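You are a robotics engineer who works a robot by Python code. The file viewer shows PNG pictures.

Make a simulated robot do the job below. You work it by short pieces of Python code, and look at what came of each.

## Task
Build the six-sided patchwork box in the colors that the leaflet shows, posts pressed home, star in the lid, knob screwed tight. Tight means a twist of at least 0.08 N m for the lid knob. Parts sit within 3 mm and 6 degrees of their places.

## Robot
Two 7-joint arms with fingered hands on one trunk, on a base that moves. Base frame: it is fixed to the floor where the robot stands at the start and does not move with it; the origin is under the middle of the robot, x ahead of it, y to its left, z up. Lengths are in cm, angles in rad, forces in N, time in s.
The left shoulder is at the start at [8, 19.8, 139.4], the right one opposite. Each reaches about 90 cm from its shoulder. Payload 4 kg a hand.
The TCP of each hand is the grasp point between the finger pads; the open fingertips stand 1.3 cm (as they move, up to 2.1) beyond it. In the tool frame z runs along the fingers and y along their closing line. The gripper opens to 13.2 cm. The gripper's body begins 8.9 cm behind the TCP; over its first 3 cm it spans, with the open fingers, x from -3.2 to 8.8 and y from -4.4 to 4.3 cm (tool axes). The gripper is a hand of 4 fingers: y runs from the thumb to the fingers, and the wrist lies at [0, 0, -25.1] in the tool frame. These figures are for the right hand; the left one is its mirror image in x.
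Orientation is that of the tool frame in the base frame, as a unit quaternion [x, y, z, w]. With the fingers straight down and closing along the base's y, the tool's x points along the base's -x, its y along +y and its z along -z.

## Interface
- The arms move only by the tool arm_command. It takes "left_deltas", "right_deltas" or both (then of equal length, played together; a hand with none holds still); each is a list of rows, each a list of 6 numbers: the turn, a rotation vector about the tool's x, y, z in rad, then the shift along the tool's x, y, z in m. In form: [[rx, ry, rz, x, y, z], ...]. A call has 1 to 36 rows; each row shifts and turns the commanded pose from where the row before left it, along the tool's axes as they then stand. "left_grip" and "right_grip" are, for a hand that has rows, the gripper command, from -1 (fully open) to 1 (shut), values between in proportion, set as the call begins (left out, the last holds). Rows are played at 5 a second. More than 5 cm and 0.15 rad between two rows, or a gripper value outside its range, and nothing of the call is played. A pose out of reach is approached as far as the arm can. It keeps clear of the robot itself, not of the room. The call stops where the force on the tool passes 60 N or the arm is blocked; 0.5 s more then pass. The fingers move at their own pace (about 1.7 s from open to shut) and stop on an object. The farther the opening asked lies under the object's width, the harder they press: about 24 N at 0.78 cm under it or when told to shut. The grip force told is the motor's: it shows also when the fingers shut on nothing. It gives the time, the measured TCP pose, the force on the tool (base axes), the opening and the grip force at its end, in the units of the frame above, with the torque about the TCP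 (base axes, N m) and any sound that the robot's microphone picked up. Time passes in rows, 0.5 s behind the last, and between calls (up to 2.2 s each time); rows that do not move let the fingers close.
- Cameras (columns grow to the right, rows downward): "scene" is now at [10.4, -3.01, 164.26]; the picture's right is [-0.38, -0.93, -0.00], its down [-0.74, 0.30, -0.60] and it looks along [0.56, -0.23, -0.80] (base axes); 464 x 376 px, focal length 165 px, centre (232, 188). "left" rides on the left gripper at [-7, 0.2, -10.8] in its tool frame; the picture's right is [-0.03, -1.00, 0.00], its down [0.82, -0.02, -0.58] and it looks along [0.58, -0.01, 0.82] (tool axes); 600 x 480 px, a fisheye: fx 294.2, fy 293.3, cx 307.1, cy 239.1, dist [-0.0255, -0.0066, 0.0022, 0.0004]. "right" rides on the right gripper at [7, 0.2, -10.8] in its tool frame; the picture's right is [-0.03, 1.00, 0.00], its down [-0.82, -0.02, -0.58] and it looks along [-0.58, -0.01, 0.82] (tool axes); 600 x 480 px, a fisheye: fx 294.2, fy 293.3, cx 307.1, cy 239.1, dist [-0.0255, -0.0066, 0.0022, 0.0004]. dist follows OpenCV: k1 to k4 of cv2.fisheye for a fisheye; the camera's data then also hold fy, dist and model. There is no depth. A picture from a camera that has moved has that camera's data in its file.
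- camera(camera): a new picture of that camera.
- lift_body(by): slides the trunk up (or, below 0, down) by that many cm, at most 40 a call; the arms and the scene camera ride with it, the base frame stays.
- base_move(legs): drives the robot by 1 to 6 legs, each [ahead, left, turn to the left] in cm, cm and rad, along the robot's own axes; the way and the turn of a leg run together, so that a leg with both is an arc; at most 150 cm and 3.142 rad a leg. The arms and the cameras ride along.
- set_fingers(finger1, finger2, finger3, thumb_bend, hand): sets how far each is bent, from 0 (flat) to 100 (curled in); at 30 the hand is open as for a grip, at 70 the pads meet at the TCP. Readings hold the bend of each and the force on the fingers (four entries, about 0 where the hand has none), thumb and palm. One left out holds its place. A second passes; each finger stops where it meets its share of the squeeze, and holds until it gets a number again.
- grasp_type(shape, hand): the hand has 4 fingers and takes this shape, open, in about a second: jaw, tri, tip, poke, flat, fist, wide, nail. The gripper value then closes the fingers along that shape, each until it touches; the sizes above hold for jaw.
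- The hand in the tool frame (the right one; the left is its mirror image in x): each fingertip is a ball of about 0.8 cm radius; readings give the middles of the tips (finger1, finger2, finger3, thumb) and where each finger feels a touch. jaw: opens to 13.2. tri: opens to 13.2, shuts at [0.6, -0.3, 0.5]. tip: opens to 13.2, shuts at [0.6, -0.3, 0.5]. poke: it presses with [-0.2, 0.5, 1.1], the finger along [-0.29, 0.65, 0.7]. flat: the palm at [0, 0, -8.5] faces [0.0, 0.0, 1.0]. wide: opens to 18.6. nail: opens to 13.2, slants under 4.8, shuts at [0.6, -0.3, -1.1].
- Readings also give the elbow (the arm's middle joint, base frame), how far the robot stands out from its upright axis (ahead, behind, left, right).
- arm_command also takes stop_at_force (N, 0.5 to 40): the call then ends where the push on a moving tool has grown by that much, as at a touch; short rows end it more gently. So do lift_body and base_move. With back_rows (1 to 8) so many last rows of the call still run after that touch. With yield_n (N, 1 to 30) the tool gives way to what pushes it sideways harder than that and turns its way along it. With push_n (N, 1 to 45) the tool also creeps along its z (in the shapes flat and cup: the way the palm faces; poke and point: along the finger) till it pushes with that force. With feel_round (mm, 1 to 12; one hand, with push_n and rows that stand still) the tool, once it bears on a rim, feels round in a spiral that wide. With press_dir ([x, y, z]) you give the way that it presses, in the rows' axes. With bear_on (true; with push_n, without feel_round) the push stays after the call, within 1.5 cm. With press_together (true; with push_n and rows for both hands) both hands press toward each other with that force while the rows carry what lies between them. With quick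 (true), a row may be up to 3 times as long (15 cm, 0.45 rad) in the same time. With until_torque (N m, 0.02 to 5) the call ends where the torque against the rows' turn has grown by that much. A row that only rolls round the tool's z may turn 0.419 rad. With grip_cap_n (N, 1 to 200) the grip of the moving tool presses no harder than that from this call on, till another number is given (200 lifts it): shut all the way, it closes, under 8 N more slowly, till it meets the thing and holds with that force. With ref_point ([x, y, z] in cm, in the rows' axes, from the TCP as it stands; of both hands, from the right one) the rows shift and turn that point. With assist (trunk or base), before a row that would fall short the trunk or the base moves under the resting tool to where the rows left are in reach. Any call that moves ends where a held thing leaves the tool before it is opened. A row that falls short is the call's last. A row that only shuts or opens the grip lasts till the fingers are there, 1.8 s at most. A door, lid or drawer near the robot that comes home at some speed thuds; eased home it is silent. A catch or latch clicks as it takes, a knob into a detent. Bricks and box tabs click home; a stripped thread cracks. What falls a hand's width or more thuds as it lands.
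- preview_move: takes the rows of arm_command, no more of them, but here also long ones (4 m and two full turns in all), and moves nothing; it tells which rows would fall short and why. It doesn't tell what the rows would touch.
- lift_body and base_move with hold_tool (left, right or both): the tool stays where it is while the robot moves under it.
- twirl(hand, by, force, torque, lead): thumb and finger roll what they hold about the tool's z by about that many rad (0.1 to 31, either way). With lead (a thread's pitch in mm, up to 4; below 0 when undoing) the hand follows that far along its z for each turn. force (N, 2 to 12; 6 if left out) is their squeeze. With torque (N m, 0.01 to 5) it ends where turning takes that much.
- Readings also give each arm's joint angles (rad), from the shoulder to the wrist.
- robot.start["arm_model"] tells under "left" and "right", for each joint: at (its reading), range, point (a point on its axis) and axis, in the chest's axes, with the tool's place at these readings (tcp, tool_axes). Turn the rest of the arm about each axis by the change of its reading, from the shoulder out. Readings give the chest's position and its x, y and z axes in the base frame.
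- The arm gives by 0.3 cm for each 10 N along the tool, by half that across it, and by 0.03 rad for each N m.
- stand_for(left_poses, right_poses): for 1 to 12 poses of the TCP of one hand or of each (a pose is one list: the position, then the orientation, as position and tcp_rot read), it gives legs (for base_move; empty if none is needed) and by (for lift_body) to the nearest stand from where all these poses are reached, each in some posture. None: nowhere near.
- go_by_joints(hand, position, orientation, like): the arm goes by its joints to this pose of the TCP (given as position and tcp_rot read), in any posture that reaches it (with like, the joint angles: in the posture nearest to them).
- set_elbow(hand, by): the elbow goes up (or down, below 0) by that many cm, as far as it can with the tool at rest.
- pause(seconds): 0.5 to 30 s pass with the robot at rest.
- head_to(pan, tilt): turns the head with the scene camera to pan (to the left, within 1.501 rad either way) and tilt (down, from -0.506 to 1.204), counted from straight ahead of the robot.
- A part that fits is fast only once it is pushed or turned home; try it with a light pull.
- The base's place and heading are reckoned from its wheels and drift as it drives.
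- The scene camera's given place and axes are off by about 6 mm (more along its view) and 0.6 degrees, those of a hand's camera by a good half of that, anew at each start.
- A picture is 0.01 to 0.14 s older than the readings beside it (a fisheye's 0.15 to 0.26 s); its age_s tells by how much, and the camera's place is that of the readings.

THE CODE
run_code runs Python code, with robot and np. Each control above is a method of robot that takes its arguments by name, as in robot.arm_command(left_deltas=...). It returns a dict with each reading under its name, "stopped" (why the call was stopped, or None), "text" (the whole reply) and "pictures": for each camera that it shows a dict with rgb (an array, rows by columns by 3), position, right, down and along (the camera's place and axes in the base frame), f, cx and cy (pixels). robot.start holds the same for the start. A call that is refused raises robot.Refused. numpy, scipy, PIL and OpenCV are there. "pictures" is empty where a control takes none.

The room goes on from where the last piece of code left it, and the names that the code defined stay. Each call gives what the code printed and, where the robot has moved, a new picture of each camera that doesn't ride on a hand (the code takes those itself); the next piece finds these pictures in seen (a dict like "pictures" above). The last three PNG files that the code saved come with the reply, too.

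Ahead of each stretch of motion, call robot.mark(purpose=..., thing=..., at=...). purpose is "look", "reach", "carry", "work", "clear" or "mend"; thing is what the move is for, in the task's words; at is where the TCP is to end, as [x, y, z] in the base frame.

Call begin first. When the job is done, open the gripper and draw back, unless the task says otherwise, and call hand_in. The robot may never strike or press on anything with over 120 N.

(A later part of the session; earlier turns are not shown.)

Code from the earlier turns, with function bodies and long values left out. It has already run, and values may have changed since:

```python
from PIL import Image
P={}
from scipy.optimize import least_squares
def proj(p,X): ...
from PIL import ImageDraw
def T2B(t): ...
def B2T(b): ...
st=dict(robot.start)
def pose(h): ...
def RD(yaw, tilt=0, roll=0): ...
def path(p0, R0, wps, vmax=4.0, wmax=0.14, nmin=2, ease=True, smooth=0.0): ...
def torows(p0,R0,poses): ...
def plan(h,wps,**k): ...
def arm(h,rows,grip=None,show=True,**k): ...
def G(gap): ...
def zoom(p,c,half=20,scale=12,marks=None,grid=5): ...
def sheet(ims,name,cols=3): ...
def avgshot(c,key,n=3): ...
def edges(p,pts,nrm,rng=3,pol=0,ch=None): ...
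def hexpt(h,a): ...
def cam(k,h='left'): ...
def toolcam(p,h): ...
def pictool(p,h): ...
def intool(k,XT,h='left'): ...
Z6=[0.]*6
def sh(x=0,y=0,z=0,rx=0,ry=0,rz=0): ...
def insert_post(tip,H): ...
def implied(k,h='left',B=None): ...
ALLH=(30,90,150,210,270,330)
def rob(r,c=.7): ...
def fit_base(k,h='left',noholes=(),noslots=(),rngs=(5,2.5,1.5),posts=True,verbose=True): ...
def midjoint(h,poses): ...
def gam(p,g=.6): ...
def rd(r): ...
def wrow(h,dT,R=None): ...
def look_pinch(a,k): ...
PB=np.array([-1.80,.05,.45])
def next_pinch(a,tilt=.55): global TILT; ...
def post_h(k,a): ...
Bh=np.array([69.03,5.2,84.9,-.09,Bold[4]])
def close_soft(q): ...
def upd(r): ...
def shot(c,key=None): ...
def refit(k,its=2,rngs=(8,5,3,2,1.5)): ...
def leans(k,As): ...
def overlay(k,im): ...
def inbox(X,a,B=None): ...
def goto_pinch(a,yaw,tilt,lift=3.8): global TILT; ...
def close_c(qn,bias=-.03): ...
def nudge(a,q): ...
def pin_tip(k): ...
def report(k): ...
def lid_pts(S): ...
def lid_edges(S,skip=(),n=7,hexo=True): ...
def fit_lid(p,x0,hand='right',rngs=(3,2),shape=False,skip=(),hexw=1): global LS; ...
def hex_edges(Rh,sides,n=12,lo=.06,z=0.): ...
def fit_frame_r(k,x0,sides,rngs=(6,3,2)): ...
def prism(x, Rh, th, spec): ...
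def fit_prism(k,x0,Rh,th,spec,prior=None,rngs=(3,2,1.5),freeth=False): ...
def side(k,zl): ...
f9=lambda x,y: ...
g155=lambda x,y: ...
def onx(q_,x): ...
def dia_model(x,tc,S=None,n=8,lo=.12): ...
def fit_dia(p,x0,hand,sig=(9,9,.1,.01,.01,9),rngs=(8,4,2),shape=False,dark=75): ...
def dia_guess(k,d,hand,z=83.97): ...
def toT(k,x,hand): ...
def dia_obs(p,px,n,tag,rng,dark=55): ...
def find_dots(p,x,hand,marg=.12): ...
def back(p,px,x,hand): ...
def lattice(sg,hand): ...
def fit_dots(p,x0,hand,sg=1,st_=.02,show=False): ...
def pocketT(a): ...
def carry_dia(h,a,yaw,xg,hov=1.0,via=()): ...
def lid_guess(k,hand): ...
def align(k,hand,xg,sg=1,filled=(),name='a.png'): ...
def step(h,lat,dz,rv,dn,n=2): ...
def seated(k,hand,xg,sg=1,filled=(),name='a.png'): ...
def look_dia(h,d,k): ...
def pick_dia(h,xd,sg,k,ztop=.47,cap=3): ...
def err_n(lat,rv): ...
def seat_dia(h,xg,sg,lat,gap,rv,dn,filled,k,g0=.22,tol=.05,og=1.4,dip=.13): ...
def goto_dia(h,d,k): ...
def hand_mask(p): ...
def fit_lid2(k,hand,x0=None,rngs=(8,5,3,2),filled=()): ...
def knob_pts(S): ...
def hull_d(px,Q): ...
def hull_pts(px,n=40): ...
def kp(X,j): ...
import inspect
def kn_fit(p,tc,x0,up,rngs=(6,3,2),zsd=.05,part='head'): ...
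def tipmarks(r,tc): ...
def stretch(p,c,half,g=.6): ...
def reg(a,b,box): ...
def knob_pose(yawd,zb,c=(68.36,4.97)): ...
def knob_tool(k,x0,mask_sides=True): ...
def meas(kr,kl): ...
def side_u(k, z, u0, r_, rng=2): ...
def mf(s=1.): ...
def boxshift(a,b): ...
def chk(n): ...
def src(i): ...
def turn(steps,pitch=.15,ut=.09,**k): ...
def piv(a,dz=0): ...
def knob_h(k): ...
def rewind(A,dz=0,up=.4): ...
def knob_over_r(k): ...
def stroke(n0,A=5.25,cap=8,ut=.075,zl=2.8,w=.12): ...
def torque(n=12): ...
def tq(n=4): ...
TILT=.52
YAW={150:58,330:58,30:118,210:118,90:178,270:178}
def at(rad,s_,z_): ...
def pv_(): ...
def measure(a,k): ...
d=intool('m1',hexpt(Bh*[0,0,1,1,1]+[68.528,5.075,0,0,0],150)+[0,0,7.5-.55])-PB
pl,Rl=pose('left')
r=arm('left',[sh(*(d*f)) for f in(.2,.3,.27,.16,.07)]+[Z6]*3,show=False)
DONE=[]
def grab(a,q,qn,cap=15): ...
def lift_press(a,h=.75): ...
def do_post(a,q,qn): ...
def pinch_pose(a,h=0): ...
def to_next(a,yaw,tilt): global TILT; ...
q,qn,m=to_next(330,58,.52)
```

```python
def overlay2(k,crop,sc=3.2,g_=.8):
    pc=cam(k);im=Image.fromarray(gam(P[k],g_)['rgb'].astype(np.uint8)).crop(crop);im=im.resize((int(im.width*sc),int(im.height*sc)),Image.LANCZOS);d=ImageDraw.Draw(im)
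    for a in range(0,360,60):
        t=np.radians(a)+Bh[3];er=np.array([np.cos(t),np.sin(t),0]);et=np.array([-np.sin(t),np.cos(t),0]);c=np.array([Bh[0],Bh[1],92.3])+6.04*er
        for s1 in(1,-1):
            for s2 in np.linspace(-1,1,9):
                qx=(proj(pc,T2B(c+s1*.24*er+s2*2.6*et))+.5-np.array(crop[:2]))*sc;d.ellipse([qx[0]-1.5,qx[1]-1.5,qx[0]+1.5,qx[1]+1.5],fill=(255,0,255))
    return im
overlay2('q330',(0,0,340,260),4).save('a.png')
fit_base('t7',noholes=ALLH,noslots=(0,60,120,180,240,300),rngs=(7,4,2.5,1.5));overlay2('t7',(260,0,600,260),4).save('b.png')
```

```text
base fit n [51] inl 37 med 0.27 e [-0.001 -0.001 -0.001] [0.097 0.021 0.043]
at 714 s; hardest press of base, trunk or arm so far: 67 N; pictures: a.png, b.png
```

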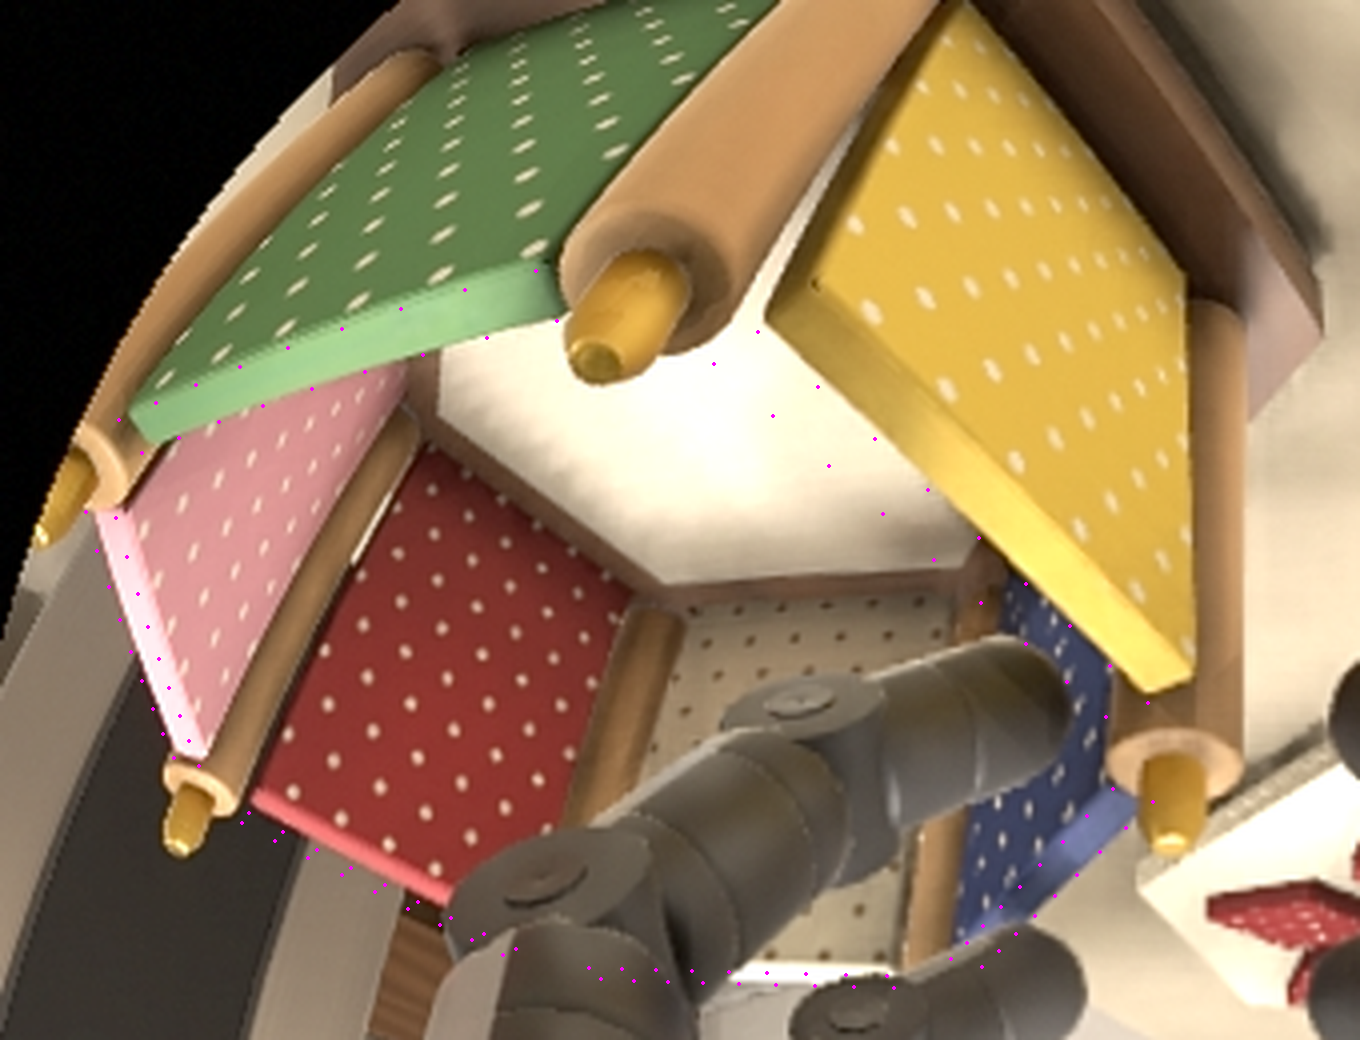

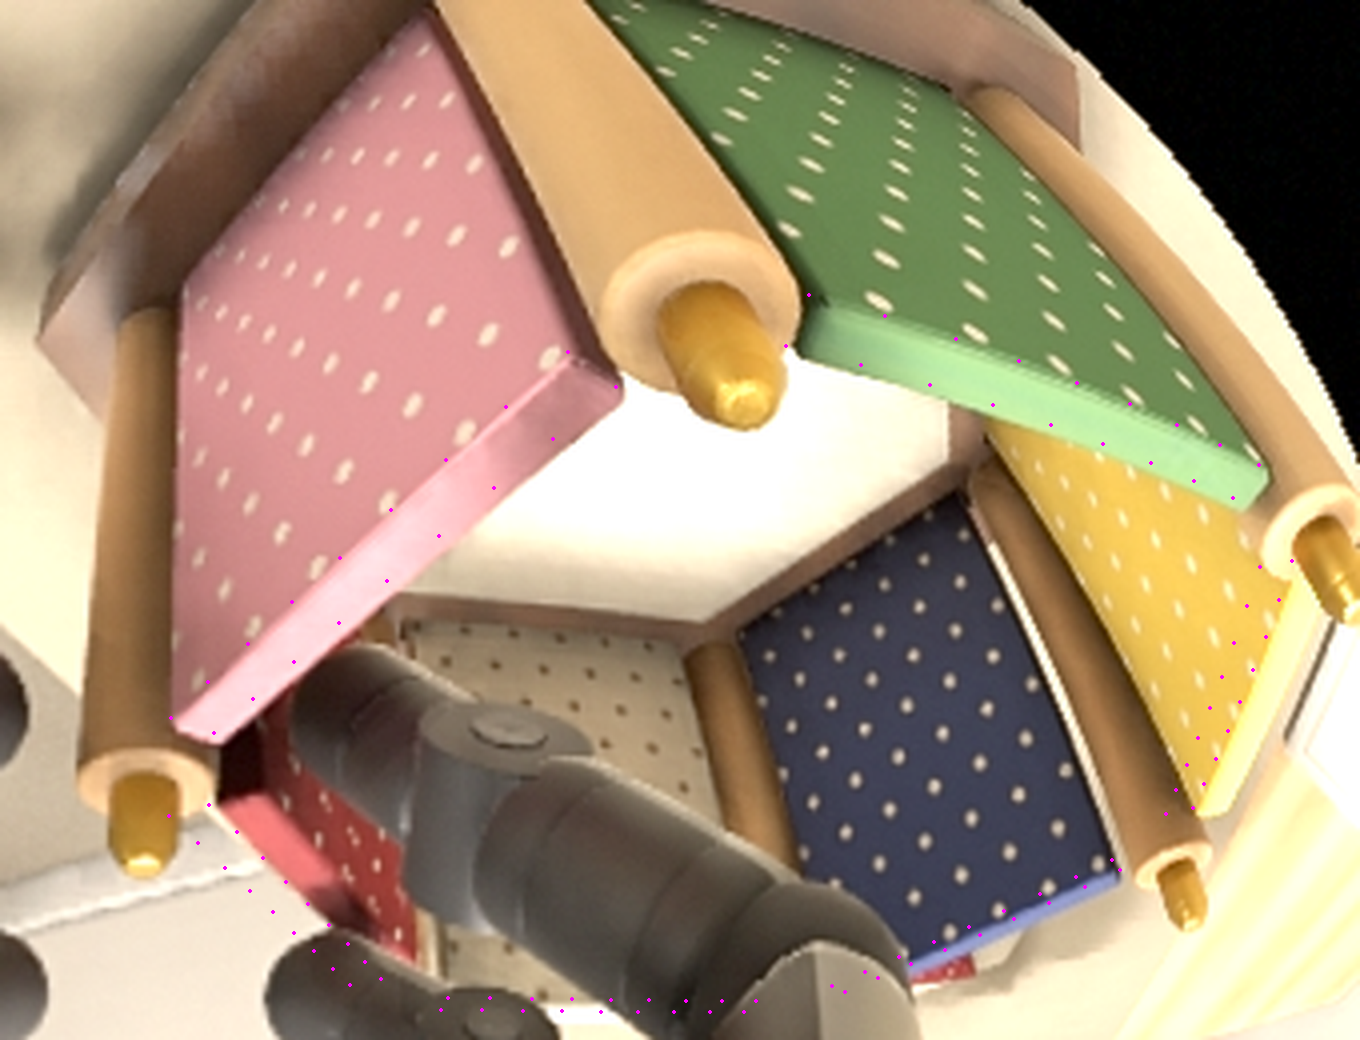

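```python
do_post(330,q,qn)
```

```text
base fit n [40] inl 33 med 0.25 e [ 0.001 -0.001  0.004] [ 0.046 -0.043  0.069]
t5 top off [-0.06 -0.11  0.  ] 0.018 in tool [-1.35  0.06  0.16] implied [68.38  5.08 84.84 -0.04]
shift [0.02 0.2  0.01] forces [8.2, 0.1, 0.0, 0.0, 8.2, 0.0] [-0.14, -0.09, 0.09] touch off -0.03 post perp 0.31
DONE [150]
at 716 s; hardest press of base, trunk or arm so far: 67 N; pictures: scene, a.png
```

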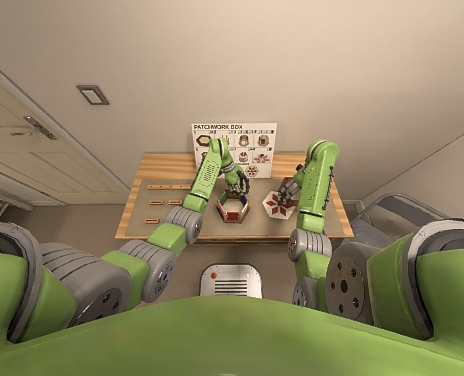

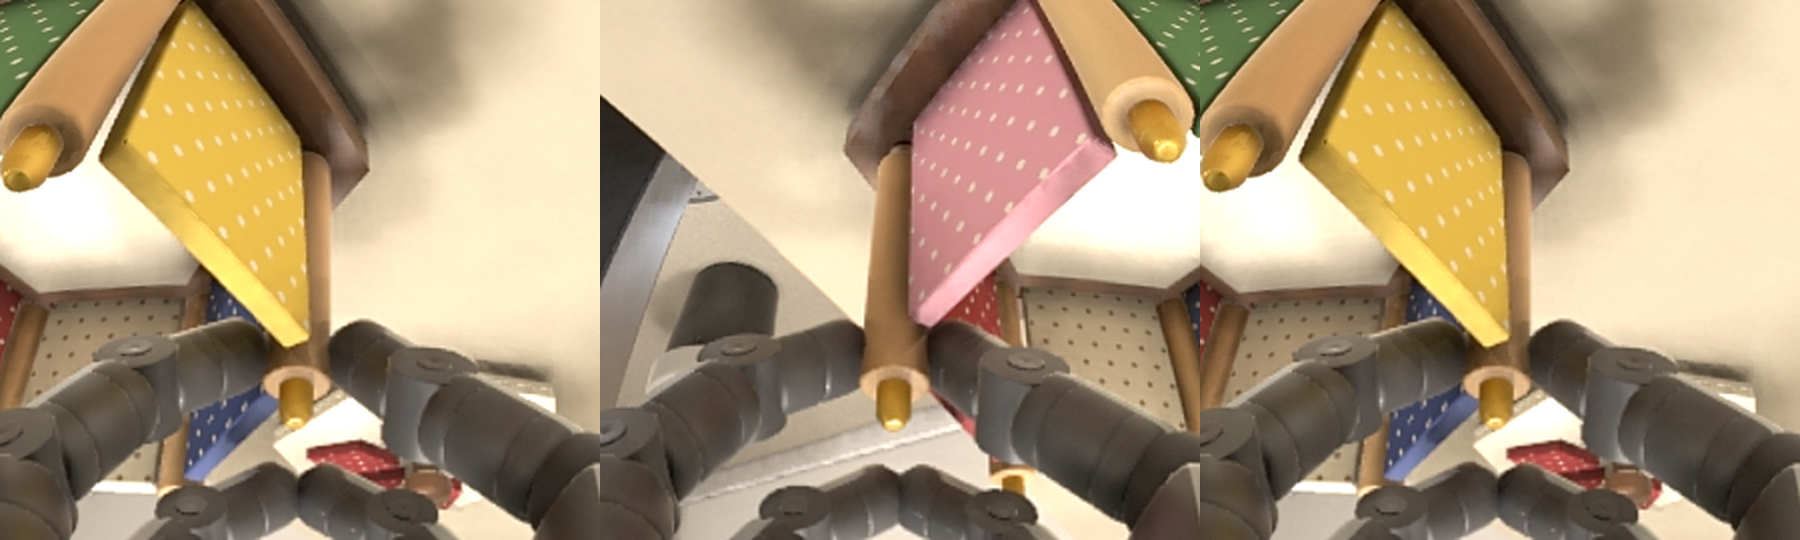

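```python
def top_in_tool(k,x0,r_=.69):
    p=P[k];tc=toolcam(p,'left');t,R=pictool(p,'left');upv=R.T@[0,0,1.];e1=np.cross(upv,[0,1,0]);e1/=np.linalg.norm(e1);e2=np.cross(upv,e1)
    an=np.linspace(0,2*np.pi,48,endpoint=False);nr=np.outer(np.cos(an),e1)+np.outer(np.sin(an),e2);x=np.array(x0,float)
    def md(x): px=proj(tc,x+r_*nr);n=proj(tc,x+(r_+.01)*nr)-px;return px,n/np.linalg.norm(n,axis=1)[:,None]
    for rng in(3,2,1.5):
        px,n=md(x);e,w=edges(p,px,n,rng,0);ok=(w>4)&~((np.abs(px[:,0]-px[:,0].mean())<10)&(px[:,1]>px[:,1].mean()))
        s=least_squares(lambda x:rob(((md(x)[0]-e)*n).sum(1),.4)[ok],x);x=s.x
    return x,np.median(np.abs(s.fun)),md(x)[0]
ims=[]
for k,x0 in(('q150',[-1.46,.04,-.1]),('q330',[-1.44,.25,0]),('t6',[-1.49,.1,-.15]),('t5',[-1.35,.06,.16]),('t7',[-1.35,.06,.16])):
    x,m,px=top_in_tool(k,x0);print(k,x.round(2),round(m,2),'perp',round((x-PB)@pv_(),2),'below top',round((PB-x)@[-np.sin(TILT),0,np.cos(TILT)],2));ims.append(zoom(gam(P[k],.9),(298,188),30,7,px))
sheet(ims,'a.png',3)
ts=[]
for i in range(2):
    r=upd(robot.pause(seconds=.5));ts.append([r['left_touch'][0],r['left_touch'][3]])
print(ts,r['left_fingertips'],r['left_finger forces'],((np.mean(ts,0)-np.array(r['left_fingertips'])[[0,3]])@pv_()).round(2))
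```

```text
q150 [-1.31  0.07  0.22] 0.23 perp 0.32 below top 0.44
q330 [-1.35  0.26  0.22] 0.2 perp 0.28 below top 0.43
t6 [-1.43  0.1  -0.01] 0.16 perp 0.09 below top 0.59
t5 [-1.24  0.06  0.38] 0.15 perp 0.45 below top 0.34
t7 [-1.25  0.06  0.37] 0.16 perp 0.44 below top 0.34
[[[-1.81, 0.72, 0.38], [-1.77, -0.54, 0.36]], [[-1.88, 0.68, 0.38], [-1.84, -0.69, 0.36]]] [[-1.86, 1.23, 0.41], [1.75, 0.51, 0.49], [1.8, -0.44, 0.52], [-1.86, -1.23, 0.44]] [12.5, 0.0, 0.1, 0.1, 12.4, 0.1] [-0.    0.01]
at 717 s; hardest press of base, trunk or arm so far: 67 N; pictures: scene, a.png
```

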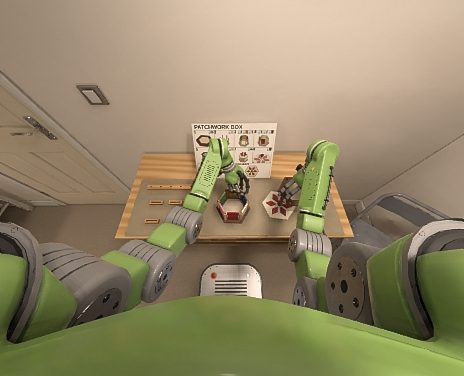

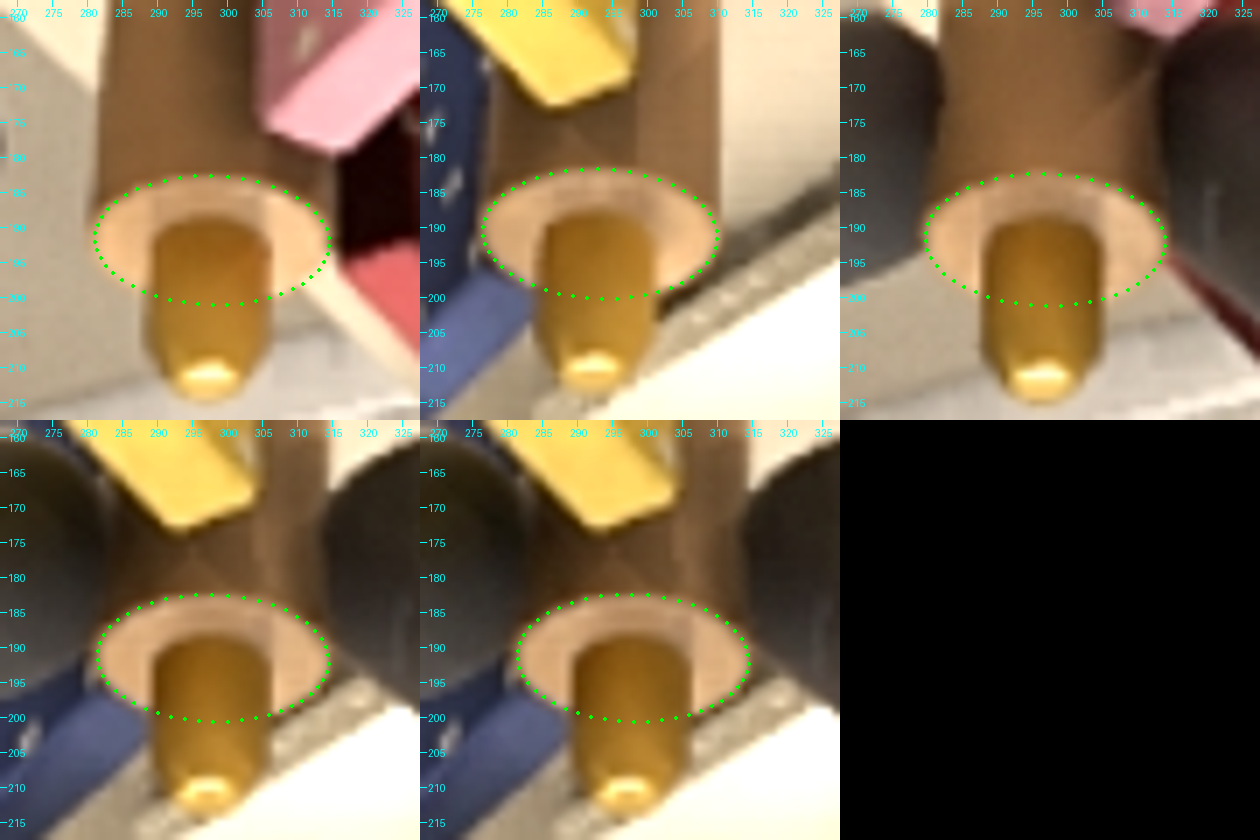

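```python
def finish_post(a):
    h=lift_press(a)
    if h=='snap':
        r=arm('left',[Z6]*3,G(2.7),show=False);print('open',r['left_finger_gap'],r['left_finger forces'],r.get('heard'))
        if not r.get('heard'): DONE.append(a)
    avgshot('left','t7',2)
    sheet([Image.fromarray(gam(P[k],.8)['rgb'].astype(np.uint8)).crop((150,0,450,270)).resize((600,540),Image.LANCZOS) for k in('t5','t6','t7')],'a.png',3);print('DONE',DONE);return h
finish_post(330)
```

```text
lift 0.76 [-0.  -0.2  0.3] None [12.5, 0.1, 0.0, 0.0, 12.4, 0.0]
   >>> HEARD snap
press -0.47 [-1.4 -0.   3. ] True snap [14.4, 0.0, 0.0, 0.1, 13.0, 0.0]
open 2.73 [0.0, 0.1, 0.0, 0.0, 0.0, 0.1] None
DONE [150, 330]
at 721 s; hardest press of base, trunk or arm so far: 67 N; pictures: scene, a.png
```

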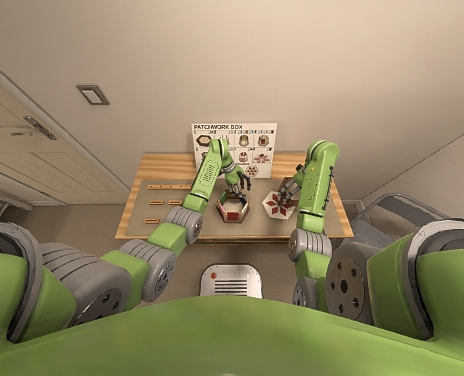

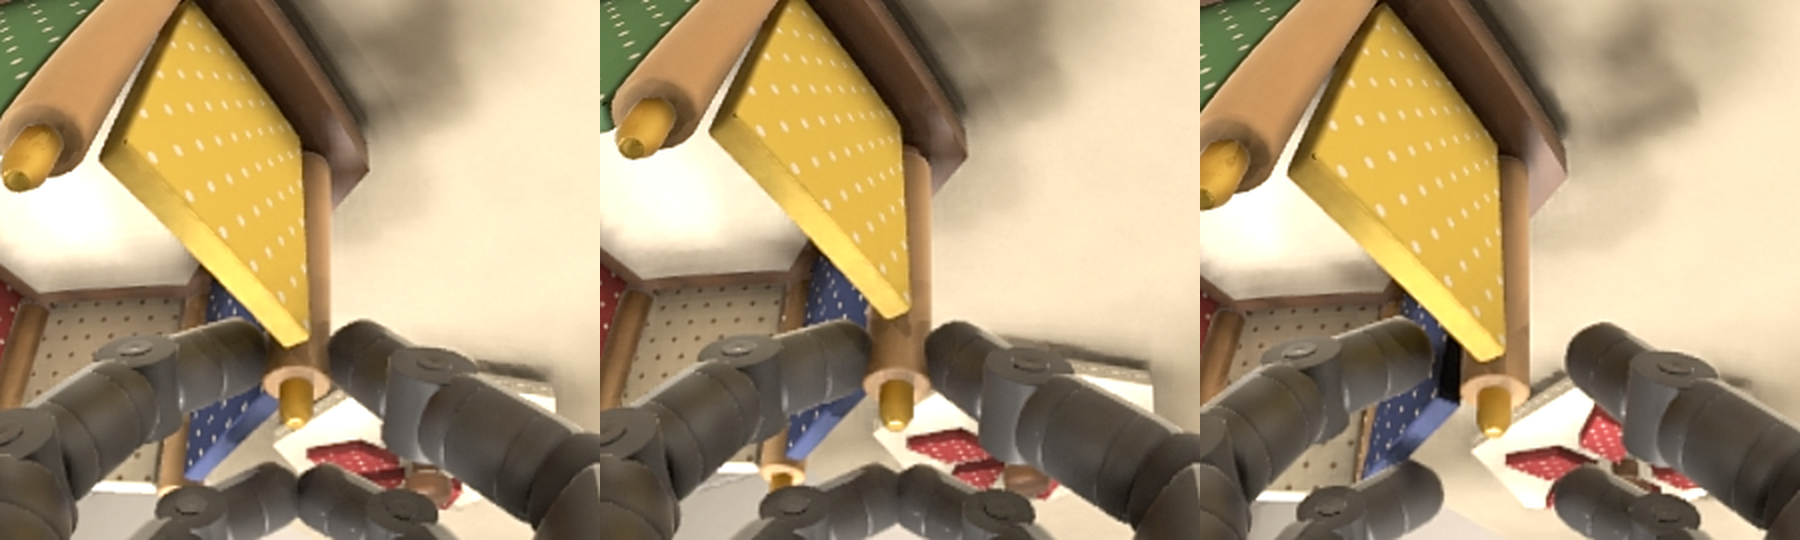

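```python
def nudge_rows(k,apanel,sgn_s,tipi,r0,r1,s_,z_=92.12):
    fit_base(k,noholes=ALLH,noslots=(0,60,120,180,240,300),rngs=(7,4,2.5,1.5));print(implied(k).round(2))
    t_=np.radians(apanel)+Bh[3];er=np.array([np.cos(t_),np.sin(t_),0]);et=sgn_s*np.array([-np.sin(t_),np.cos(t_),0]);c0=np.r_[Bh[:2],0]
    tip=np.array(st['left_fingertips'][tipi]);pl,Rl=pose('left')
    def at(rad,z):
        X=c0+rad*er+s_*et+[0,0,z];return .5*B2T(pl+Rl@(intool(k,X)-tip))+.5*(X+[0,0,.08]-B2T(Rl@tip))
    p0=B2T(pl);A_,B_,C_=at(r0,95.4),at(r0,z_),at(r1,z_);bk=np.sign(r0-r1)*.35*er
    ps=path(pl,Rl,[(T2B(np.r_[p0[:2],A_[2]+.3]),Rl),(T2B(A_),Rl),(T2B(B_),Rl)],smooth=.3,vmax=1.7)+[(T2B(B_+(C_-B_)*f),Rl) for f in(0,.25,.5,.75,1,1)]
    ps+=path(T2B(C_),Rl,[(T2B(C_+bk+[0,0,1]),Rl),(T2B(C_+bk+[0,0,3.4]),Rl)],smooth=.3,vmax=1.6)
    print(A_,B_,C_);return torows(pl,Rl,ps),C_
rows,C_=nudge_rows('t7',0,1,3,7.8,6.98,1.2)
print(len(rows),robot.preview_move(left_deltas=rows)['text'][:30])
robot.mark(purpose='mend',thing='yellow panel',at=T2B(C_).round(2).tolist())
r=arm('left',rows,show=False);print(r['stopped'],r['left_finger forces']);assert not r['stopped'] and not r.get('heard')
def to_next(a,yaw,tilt,lift=3.9):
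    global TILT
    TILT=tilt;YAW[a]=yaw
    p0,R0=pose('left');p0=B2T(p0);g,R=pinch_pose(a);robot.mark(purpose='mend',thing='post',at=T2B(g).round(2).tolist())
    w=([(p0+[0,0,lift],R0)] if lift else [])+[(g+[0,0,3.7],R),(g,R)]
    rows=plan('left',w,smooth=.3,vmax=2.8)+[Z6]*3
    t=robot.preview_move(left_deltas=rows)['text'];assert t.startswith('every row'),t
    r=arm('left',rows,show=False);print(a,len(rows),B2T(r['left_position']).round(2),r.get('left_mean force'),r['left_finger forces'],r['stopped'],r['left_joint angles'],[k for k in r if 'reach' in k])
    assert not r['stopped'] and not r.get('heard')
    return measure(a,'q%d'%a)
Bh[:2]=[68.42,5.02]
q,qn,m=to_next(30,118,.47,0)
overlay2('q30',(0,0,340,260),4).save('b.png')
```

```text
base fit n [27] inl 23 med 0.18 e [ 0. -0. -0.] [ 0.     0.076 -0.027]
[68.45  4.92 84.93 -0.04]
[73.769  5.915 96.821] [73.771  5.913 93.541] [72.951  5.945 93.54 ]
21 every row is in reach
left fin
None [0.0, 0.0, 0.0, 0.1, 0.1, 0.0]
30 14 [75.35  7.11 93.16] [0.32, 0.04, -0.04] [0.0, 0.1, 0.0, 0.0, 0.0, 0.0] None [-0.246, -0.068, 0.398, 1.602, 2.857, 1.937, 0.182] []
base fit n [60] inl 56 med 0.22 e [ 0.002 -0.     0.003] [-0.074  0.078  0.017]
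post top off [ 0.028 -0.033  0.   ] 0.015 pinch point in tool [-1.843  0.169  0.531]
measured perp/y/ax [-0.    0.12  0.02] nominal [-0.04  0.13] [68.473  4.923 84.903 -0.042]
at 729 s; hardest press of base, trunk or arm so far: 67 N; pictures: scene, a.png, b.png
```

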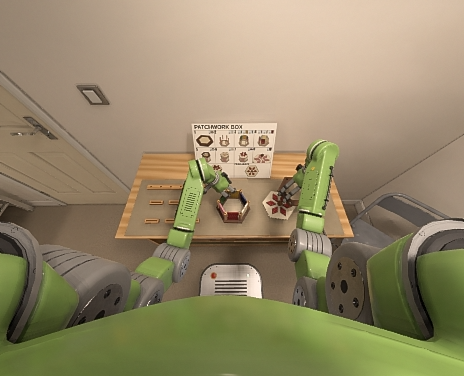

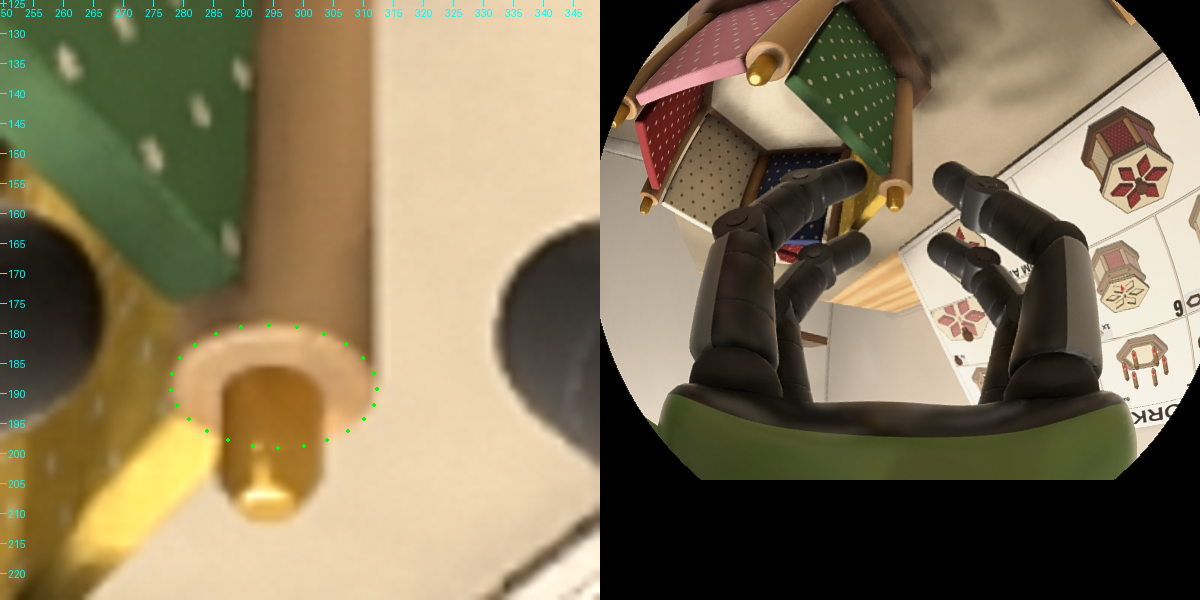

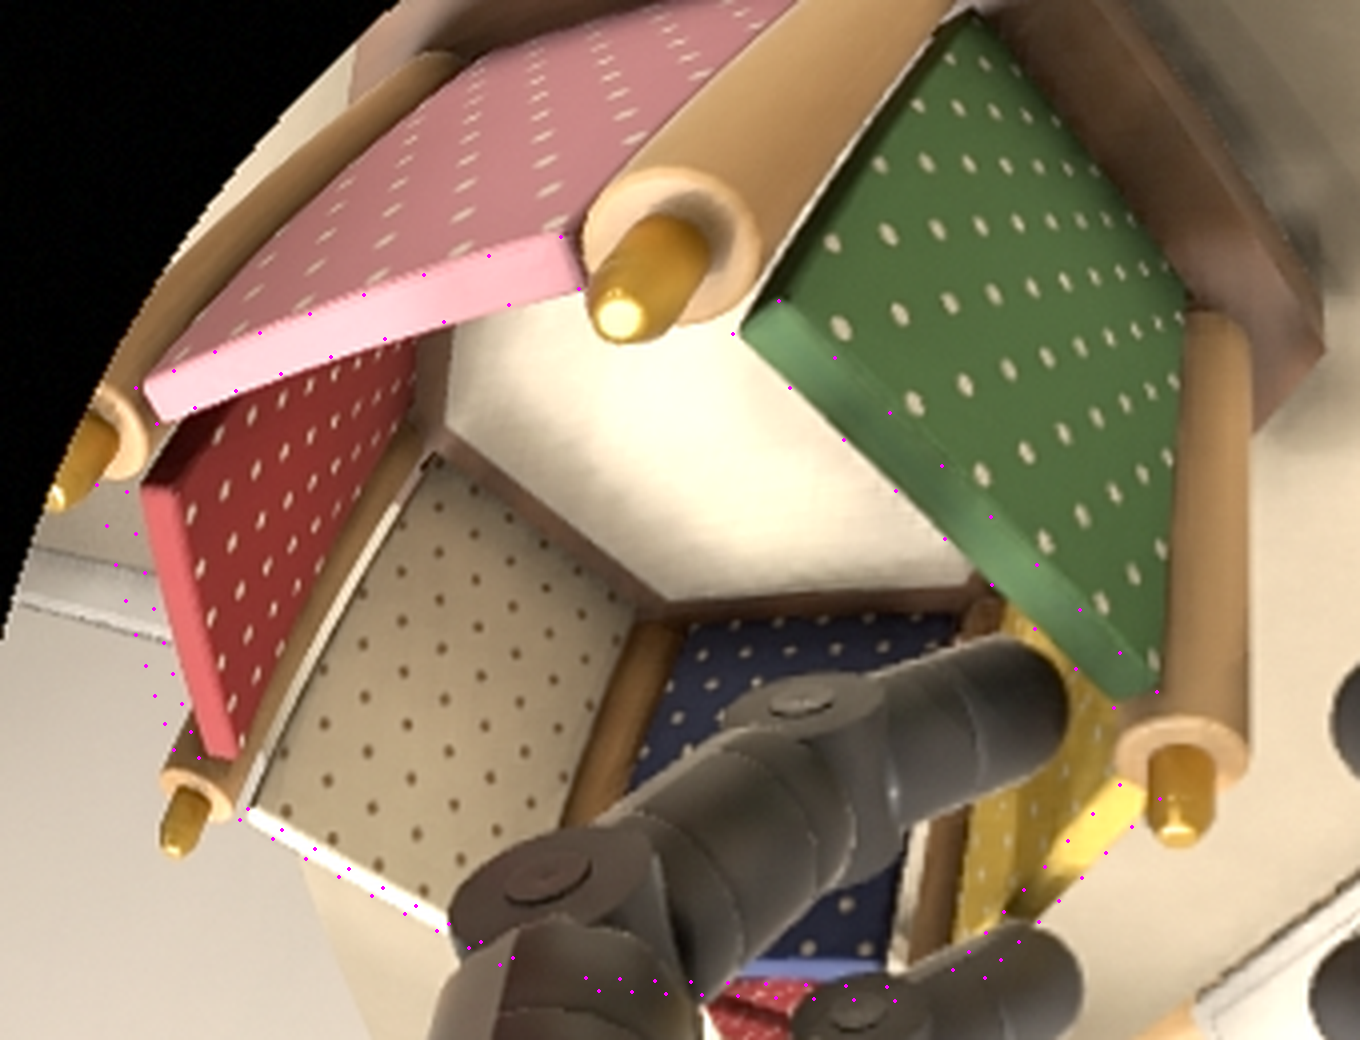

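```python
def do_post(a,q,qn):
    off,pe=grab(a,q,qn)
    if abs(pe)<.35 and abs(off)<.14 and not st['heard']: return finish_post(a)
    print('NOT LIFTED')
do_post(30,q,qn)
```

```text
base fit n [50] inl 36 med 0.3 e [0.001 0.    0.001] [-0.104 -0.03  -0.199]
t5 top off [ 0.04 -0.03  0.  ] 0.015 in tool [-1.48 -0.1  -0.11] implied [68.52  5.03 85.11 -0.04]
shift [-0.05  0.12 -0.02] forces [13.1, 0.1, 0.1, 0.0, 13.0, 0.1] [-0.22, -0.16, 0.27] touch off -0.04 post perp 0.04
lift 0.74 [ 0.4 -0.3  0.3] None [13.2, 0.0, 0.0, 0.1, 13.2, 0.1]
   >>> HEARD snap
press -0.31 [-1.1 -0.4  3. ] True snap [15.7, 0.0, 0.0, 0.0, 14.3, 0.0]
open 2.78 [0.1, 0.0, 0.0, 0.0, 0.0, 0.0] None
DONE [150, 330, 30]
at 735 s; hardest press of base, trunk or arm so far: 67 N; pictures: scene, a.png
```

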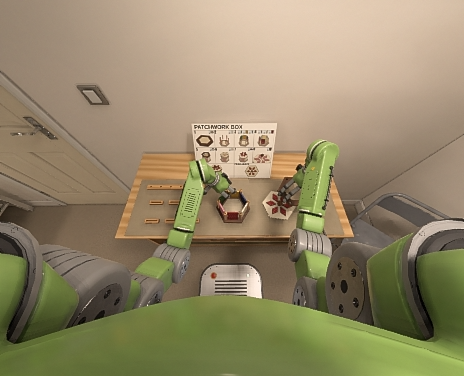

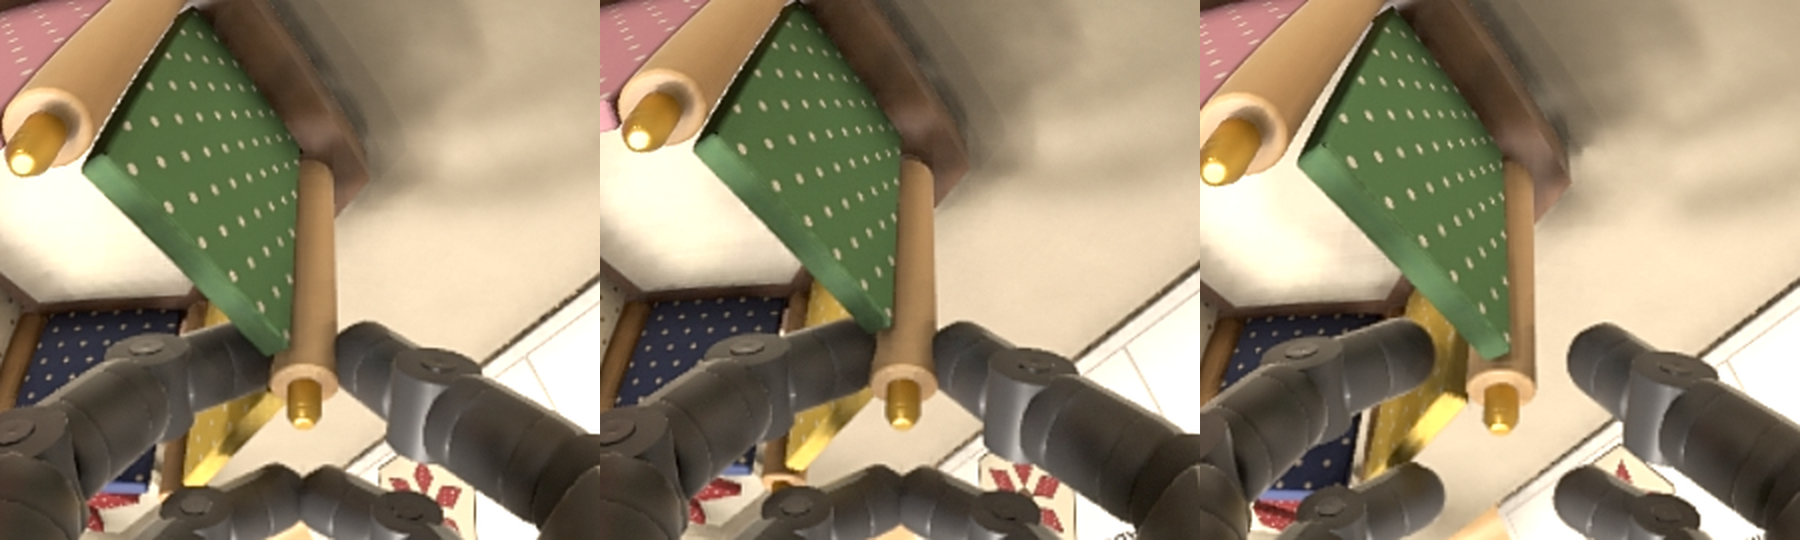

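```python
fit_base('t7',noholes=ALLH,noslots=(0,60,120,180,240,300),rngs=(7,4,2.5,1.5));print(implied('t7').round(3));overlay2('t7',(0,0,340,260),4).save('a.png')
s_=avgshot('scene','s_m4',4);zoom(s_,(232,205),28,14,grid=0).save('b.png')
```

```text
base fit n [56] inl 46 med 0.2 e [0.001 0.002 0.006] [-0.288  0.082 -0.017]
[68.662  4.945 84.917 -0.046]
at 735 s; hardest press of base, trunk or arm so far: 67 N; pictures: a.png, b.png
```

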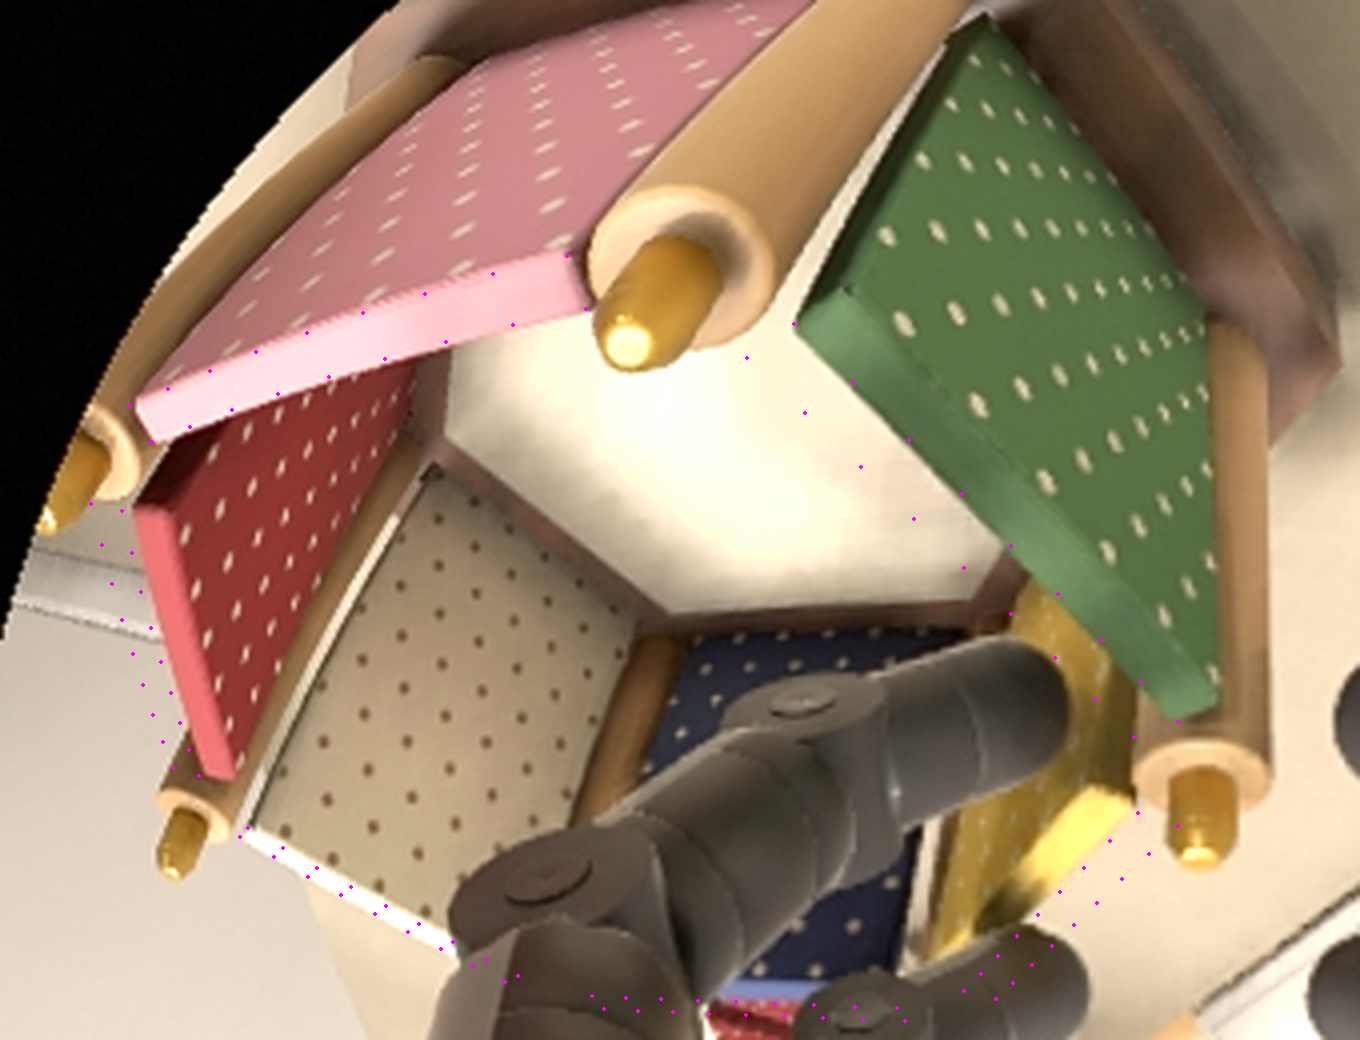

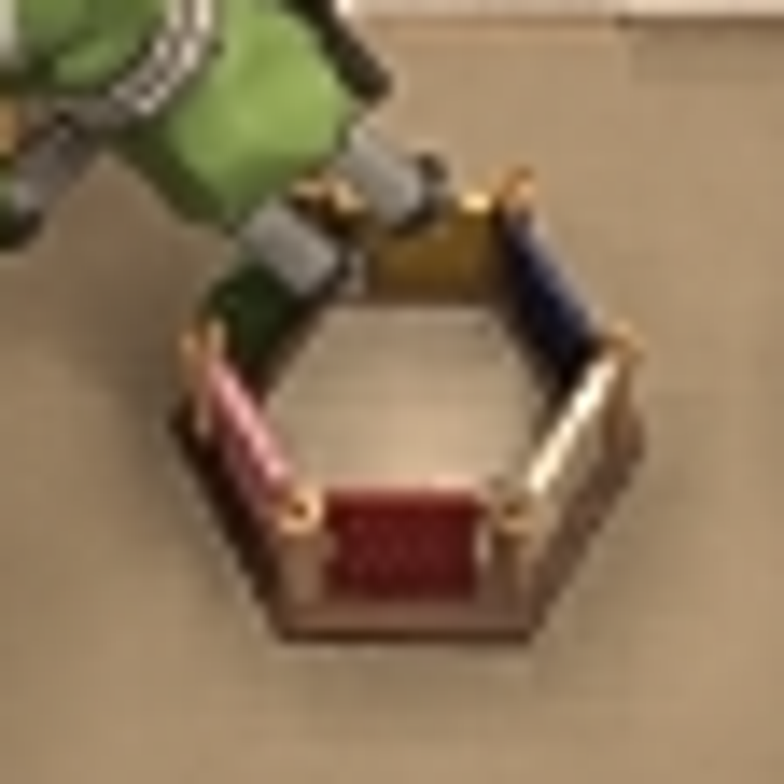

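```python
Bh[:2]=[68.48,4.97]
def pinch_pose(a,h=0):
    R=RD(np.radians(YAW[a]),TILT);c=hexpt(Bh,a);c[2]=91.97+h
    return c-B2T(R@PB),R
TILT=.54;YAW[210]=118;g,R=pinch_pose(210);print(midjoint('left',[(T2B(g+[0,0,3.7]),R),(T2B(g),R)]).round(2))
q,qn,m=to_next(210,118,.54)
```

```text
[[ 2.83 22.93 -0.55 -0.36  1.92  0.5   0.  ]
 [ 7.16 20.26 -0.56 -0.05  1.84  0.53  0.18]]
210 13 [62.9   0.6  93.22] [0.24, 0.23, 0.04] [0.0, 0.0, 0.0, 0.0, 0.0, 0.0] None [-0.557, -0.367, 0.379, 1.93, 2.85, 1.761, 0.545] []
base fit n [46] inl 39 med 0.22 e [0.    0.001 0.007] [-0.029 -0.125 -0.069]
post top off [ 0.027 -0.037  0.   ] 0.011 pinch point in tool [-1.869 -0.011  0.411]
measured perp/y/ax [-0.08 -0.06 -0.07] nominal [-0.12 -0.05] [68.478  5.024 84.976 -0.046]
at 738 s; hardest press of base, trunk or arm so far: 67 N; pictures: scene, a.png
```

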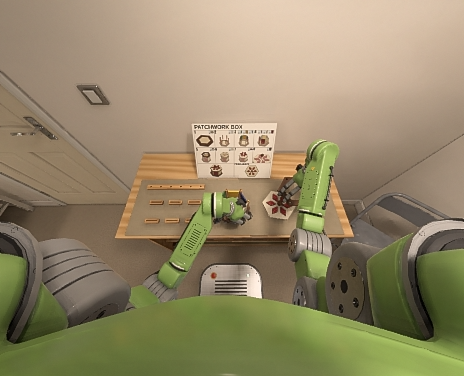

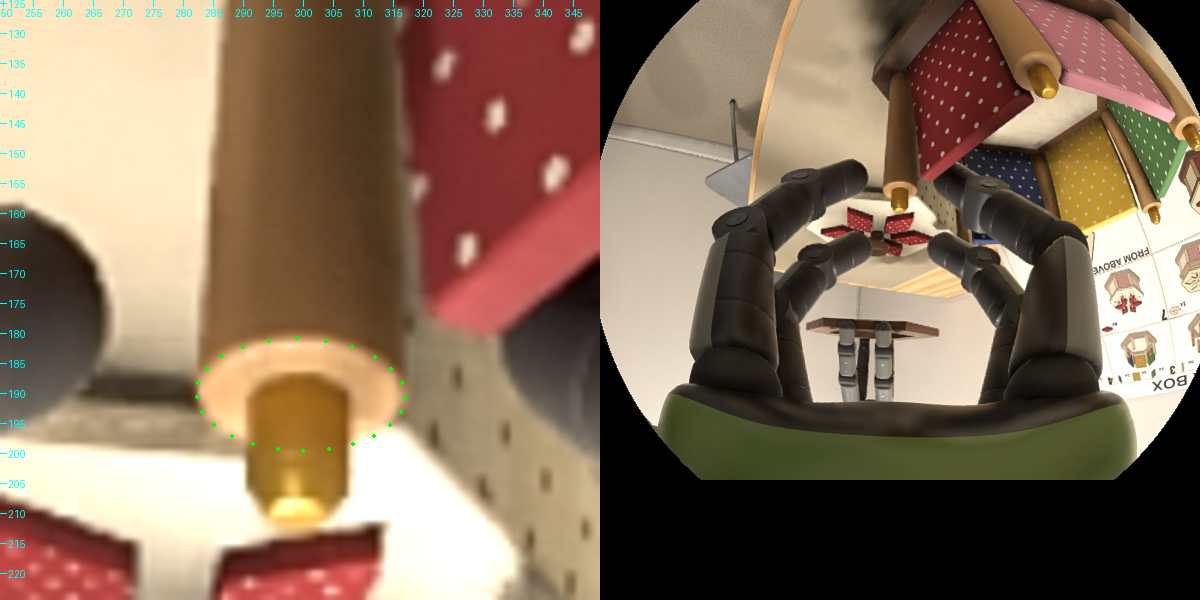

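```python
do_post(210,q+.04*pv_(),qn+.04*pv_())
```

```text
base fit n [55] inl 40 med 0.26 e [-0.001  0.002  0.006] [-0.125 -0.157  0.002]
t5 top off [ 0.32 -0.11  0.  ] 0.012 in tool [-1.33 -0.15  0.23] implied [68.59  5.09 84.9  -0.05]
shift [-0.08 -0.06 -0.05] forces [13.5, 0.0, 0.0, 0.0, 13.5, 0.0] [-0.2, 0.07, 0.27] touch off -0.0 post perp 0.27
lift 0.72 [0.5 0.7 0.5] None [13.7, 0.1, 0.0, 0.0, 13.6, 0.0]
   >>> HEARD snap
press -0.29 [-2.3 -0.1  3. ] True snap [16.0, 0.1, 0.1, 0.1, 13.8, 0.0]
open 2.74 [0.1, 0.0, 0.0, 0.0, 0.1, 0.0] None
DONE [150, 330, 30, 210]
at 745 s; hardest press of base, trunk or arm so far: 67 N; pictures: scene, a.png
```

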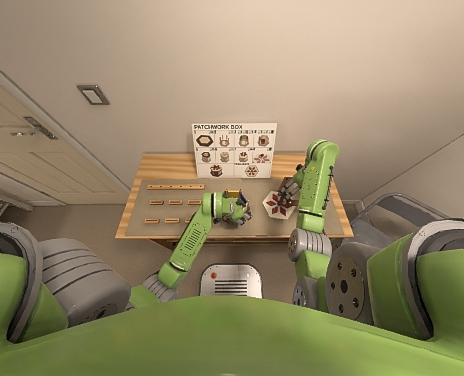

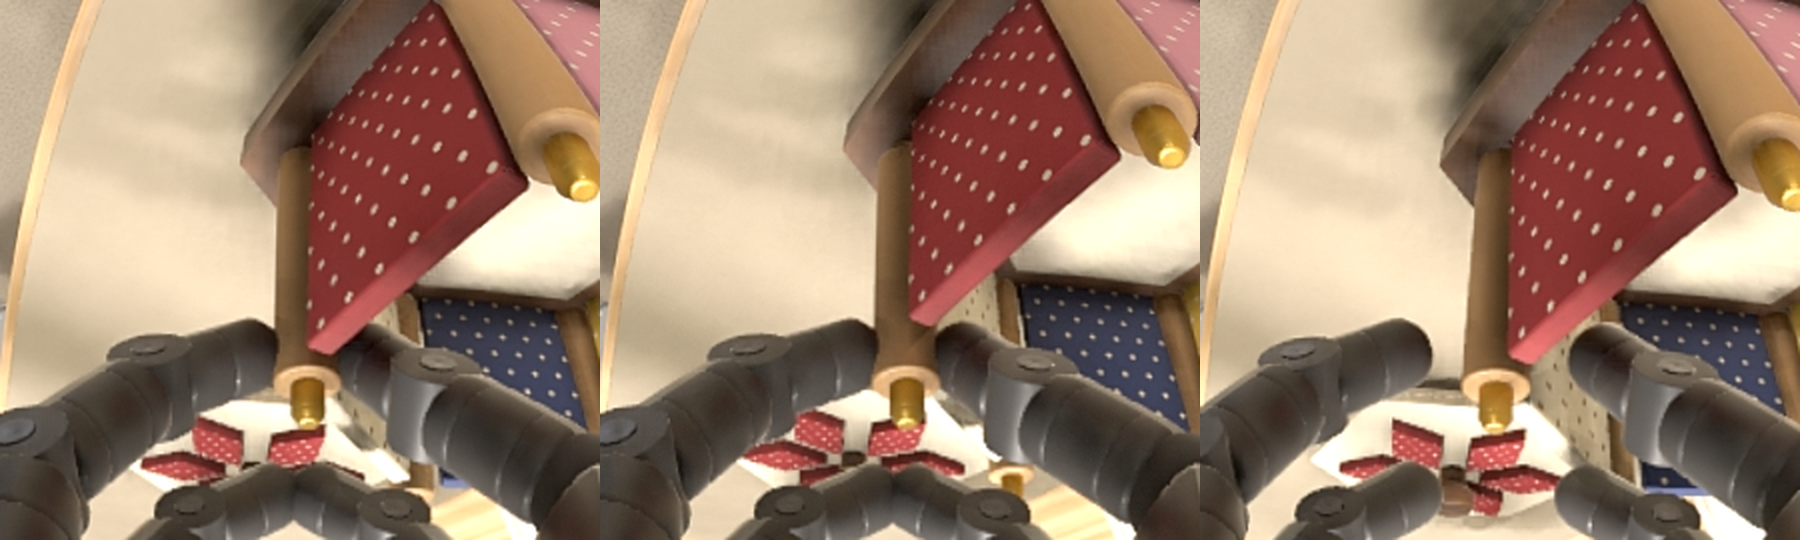

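```python
Bh[:2]=[68.48,5.0];Bh[3]=-.044
TILT=.54;YAW[270]=177.5;g,R=pinch_pose(270);print(midjoint('left',[(T2B(g+[0,0,3.7]),R),(T2B(g),R)]).round(2))
q,qn,m=to_next(270,177.5,.54)
overlay2('q270',(260,0,600,260),4).save('b.png')
```

```text
[[ 7.22 20.58 -0.88 -0.06  2.03  1.62  0.  ]
 [ 7.26 20.54 -0.88 -0.06  1.89  1.74  0.  ]]
270 16 [69.48 -2.01 93.21] [-0.23, 0.12, -0.36] [0.0, 0.0, 0.0, 0.1, 0.0, 0.0] None [-0.878, -0.079, 0.335, 1.669, 2.143, 1.88, 1.747] []
base fit n [48] inl 34 med 0.31 e [0.001 0.002 0.005] [-0.15  -0.227  0.021]
post top off [0.208 0.005 0.   ] 0.011 pinch point in tool [-1.676 -0.052  0.69 ]
measured perp/y/ax [ 0.23 -0.1   0.07] nominal [ 0.02 -0.09] [68.688  5.181 84.897 -0.049]
at 748 s; hardest press of base, trunk or arm so far: 67 N; pictures: scene, a.png, b.png
```

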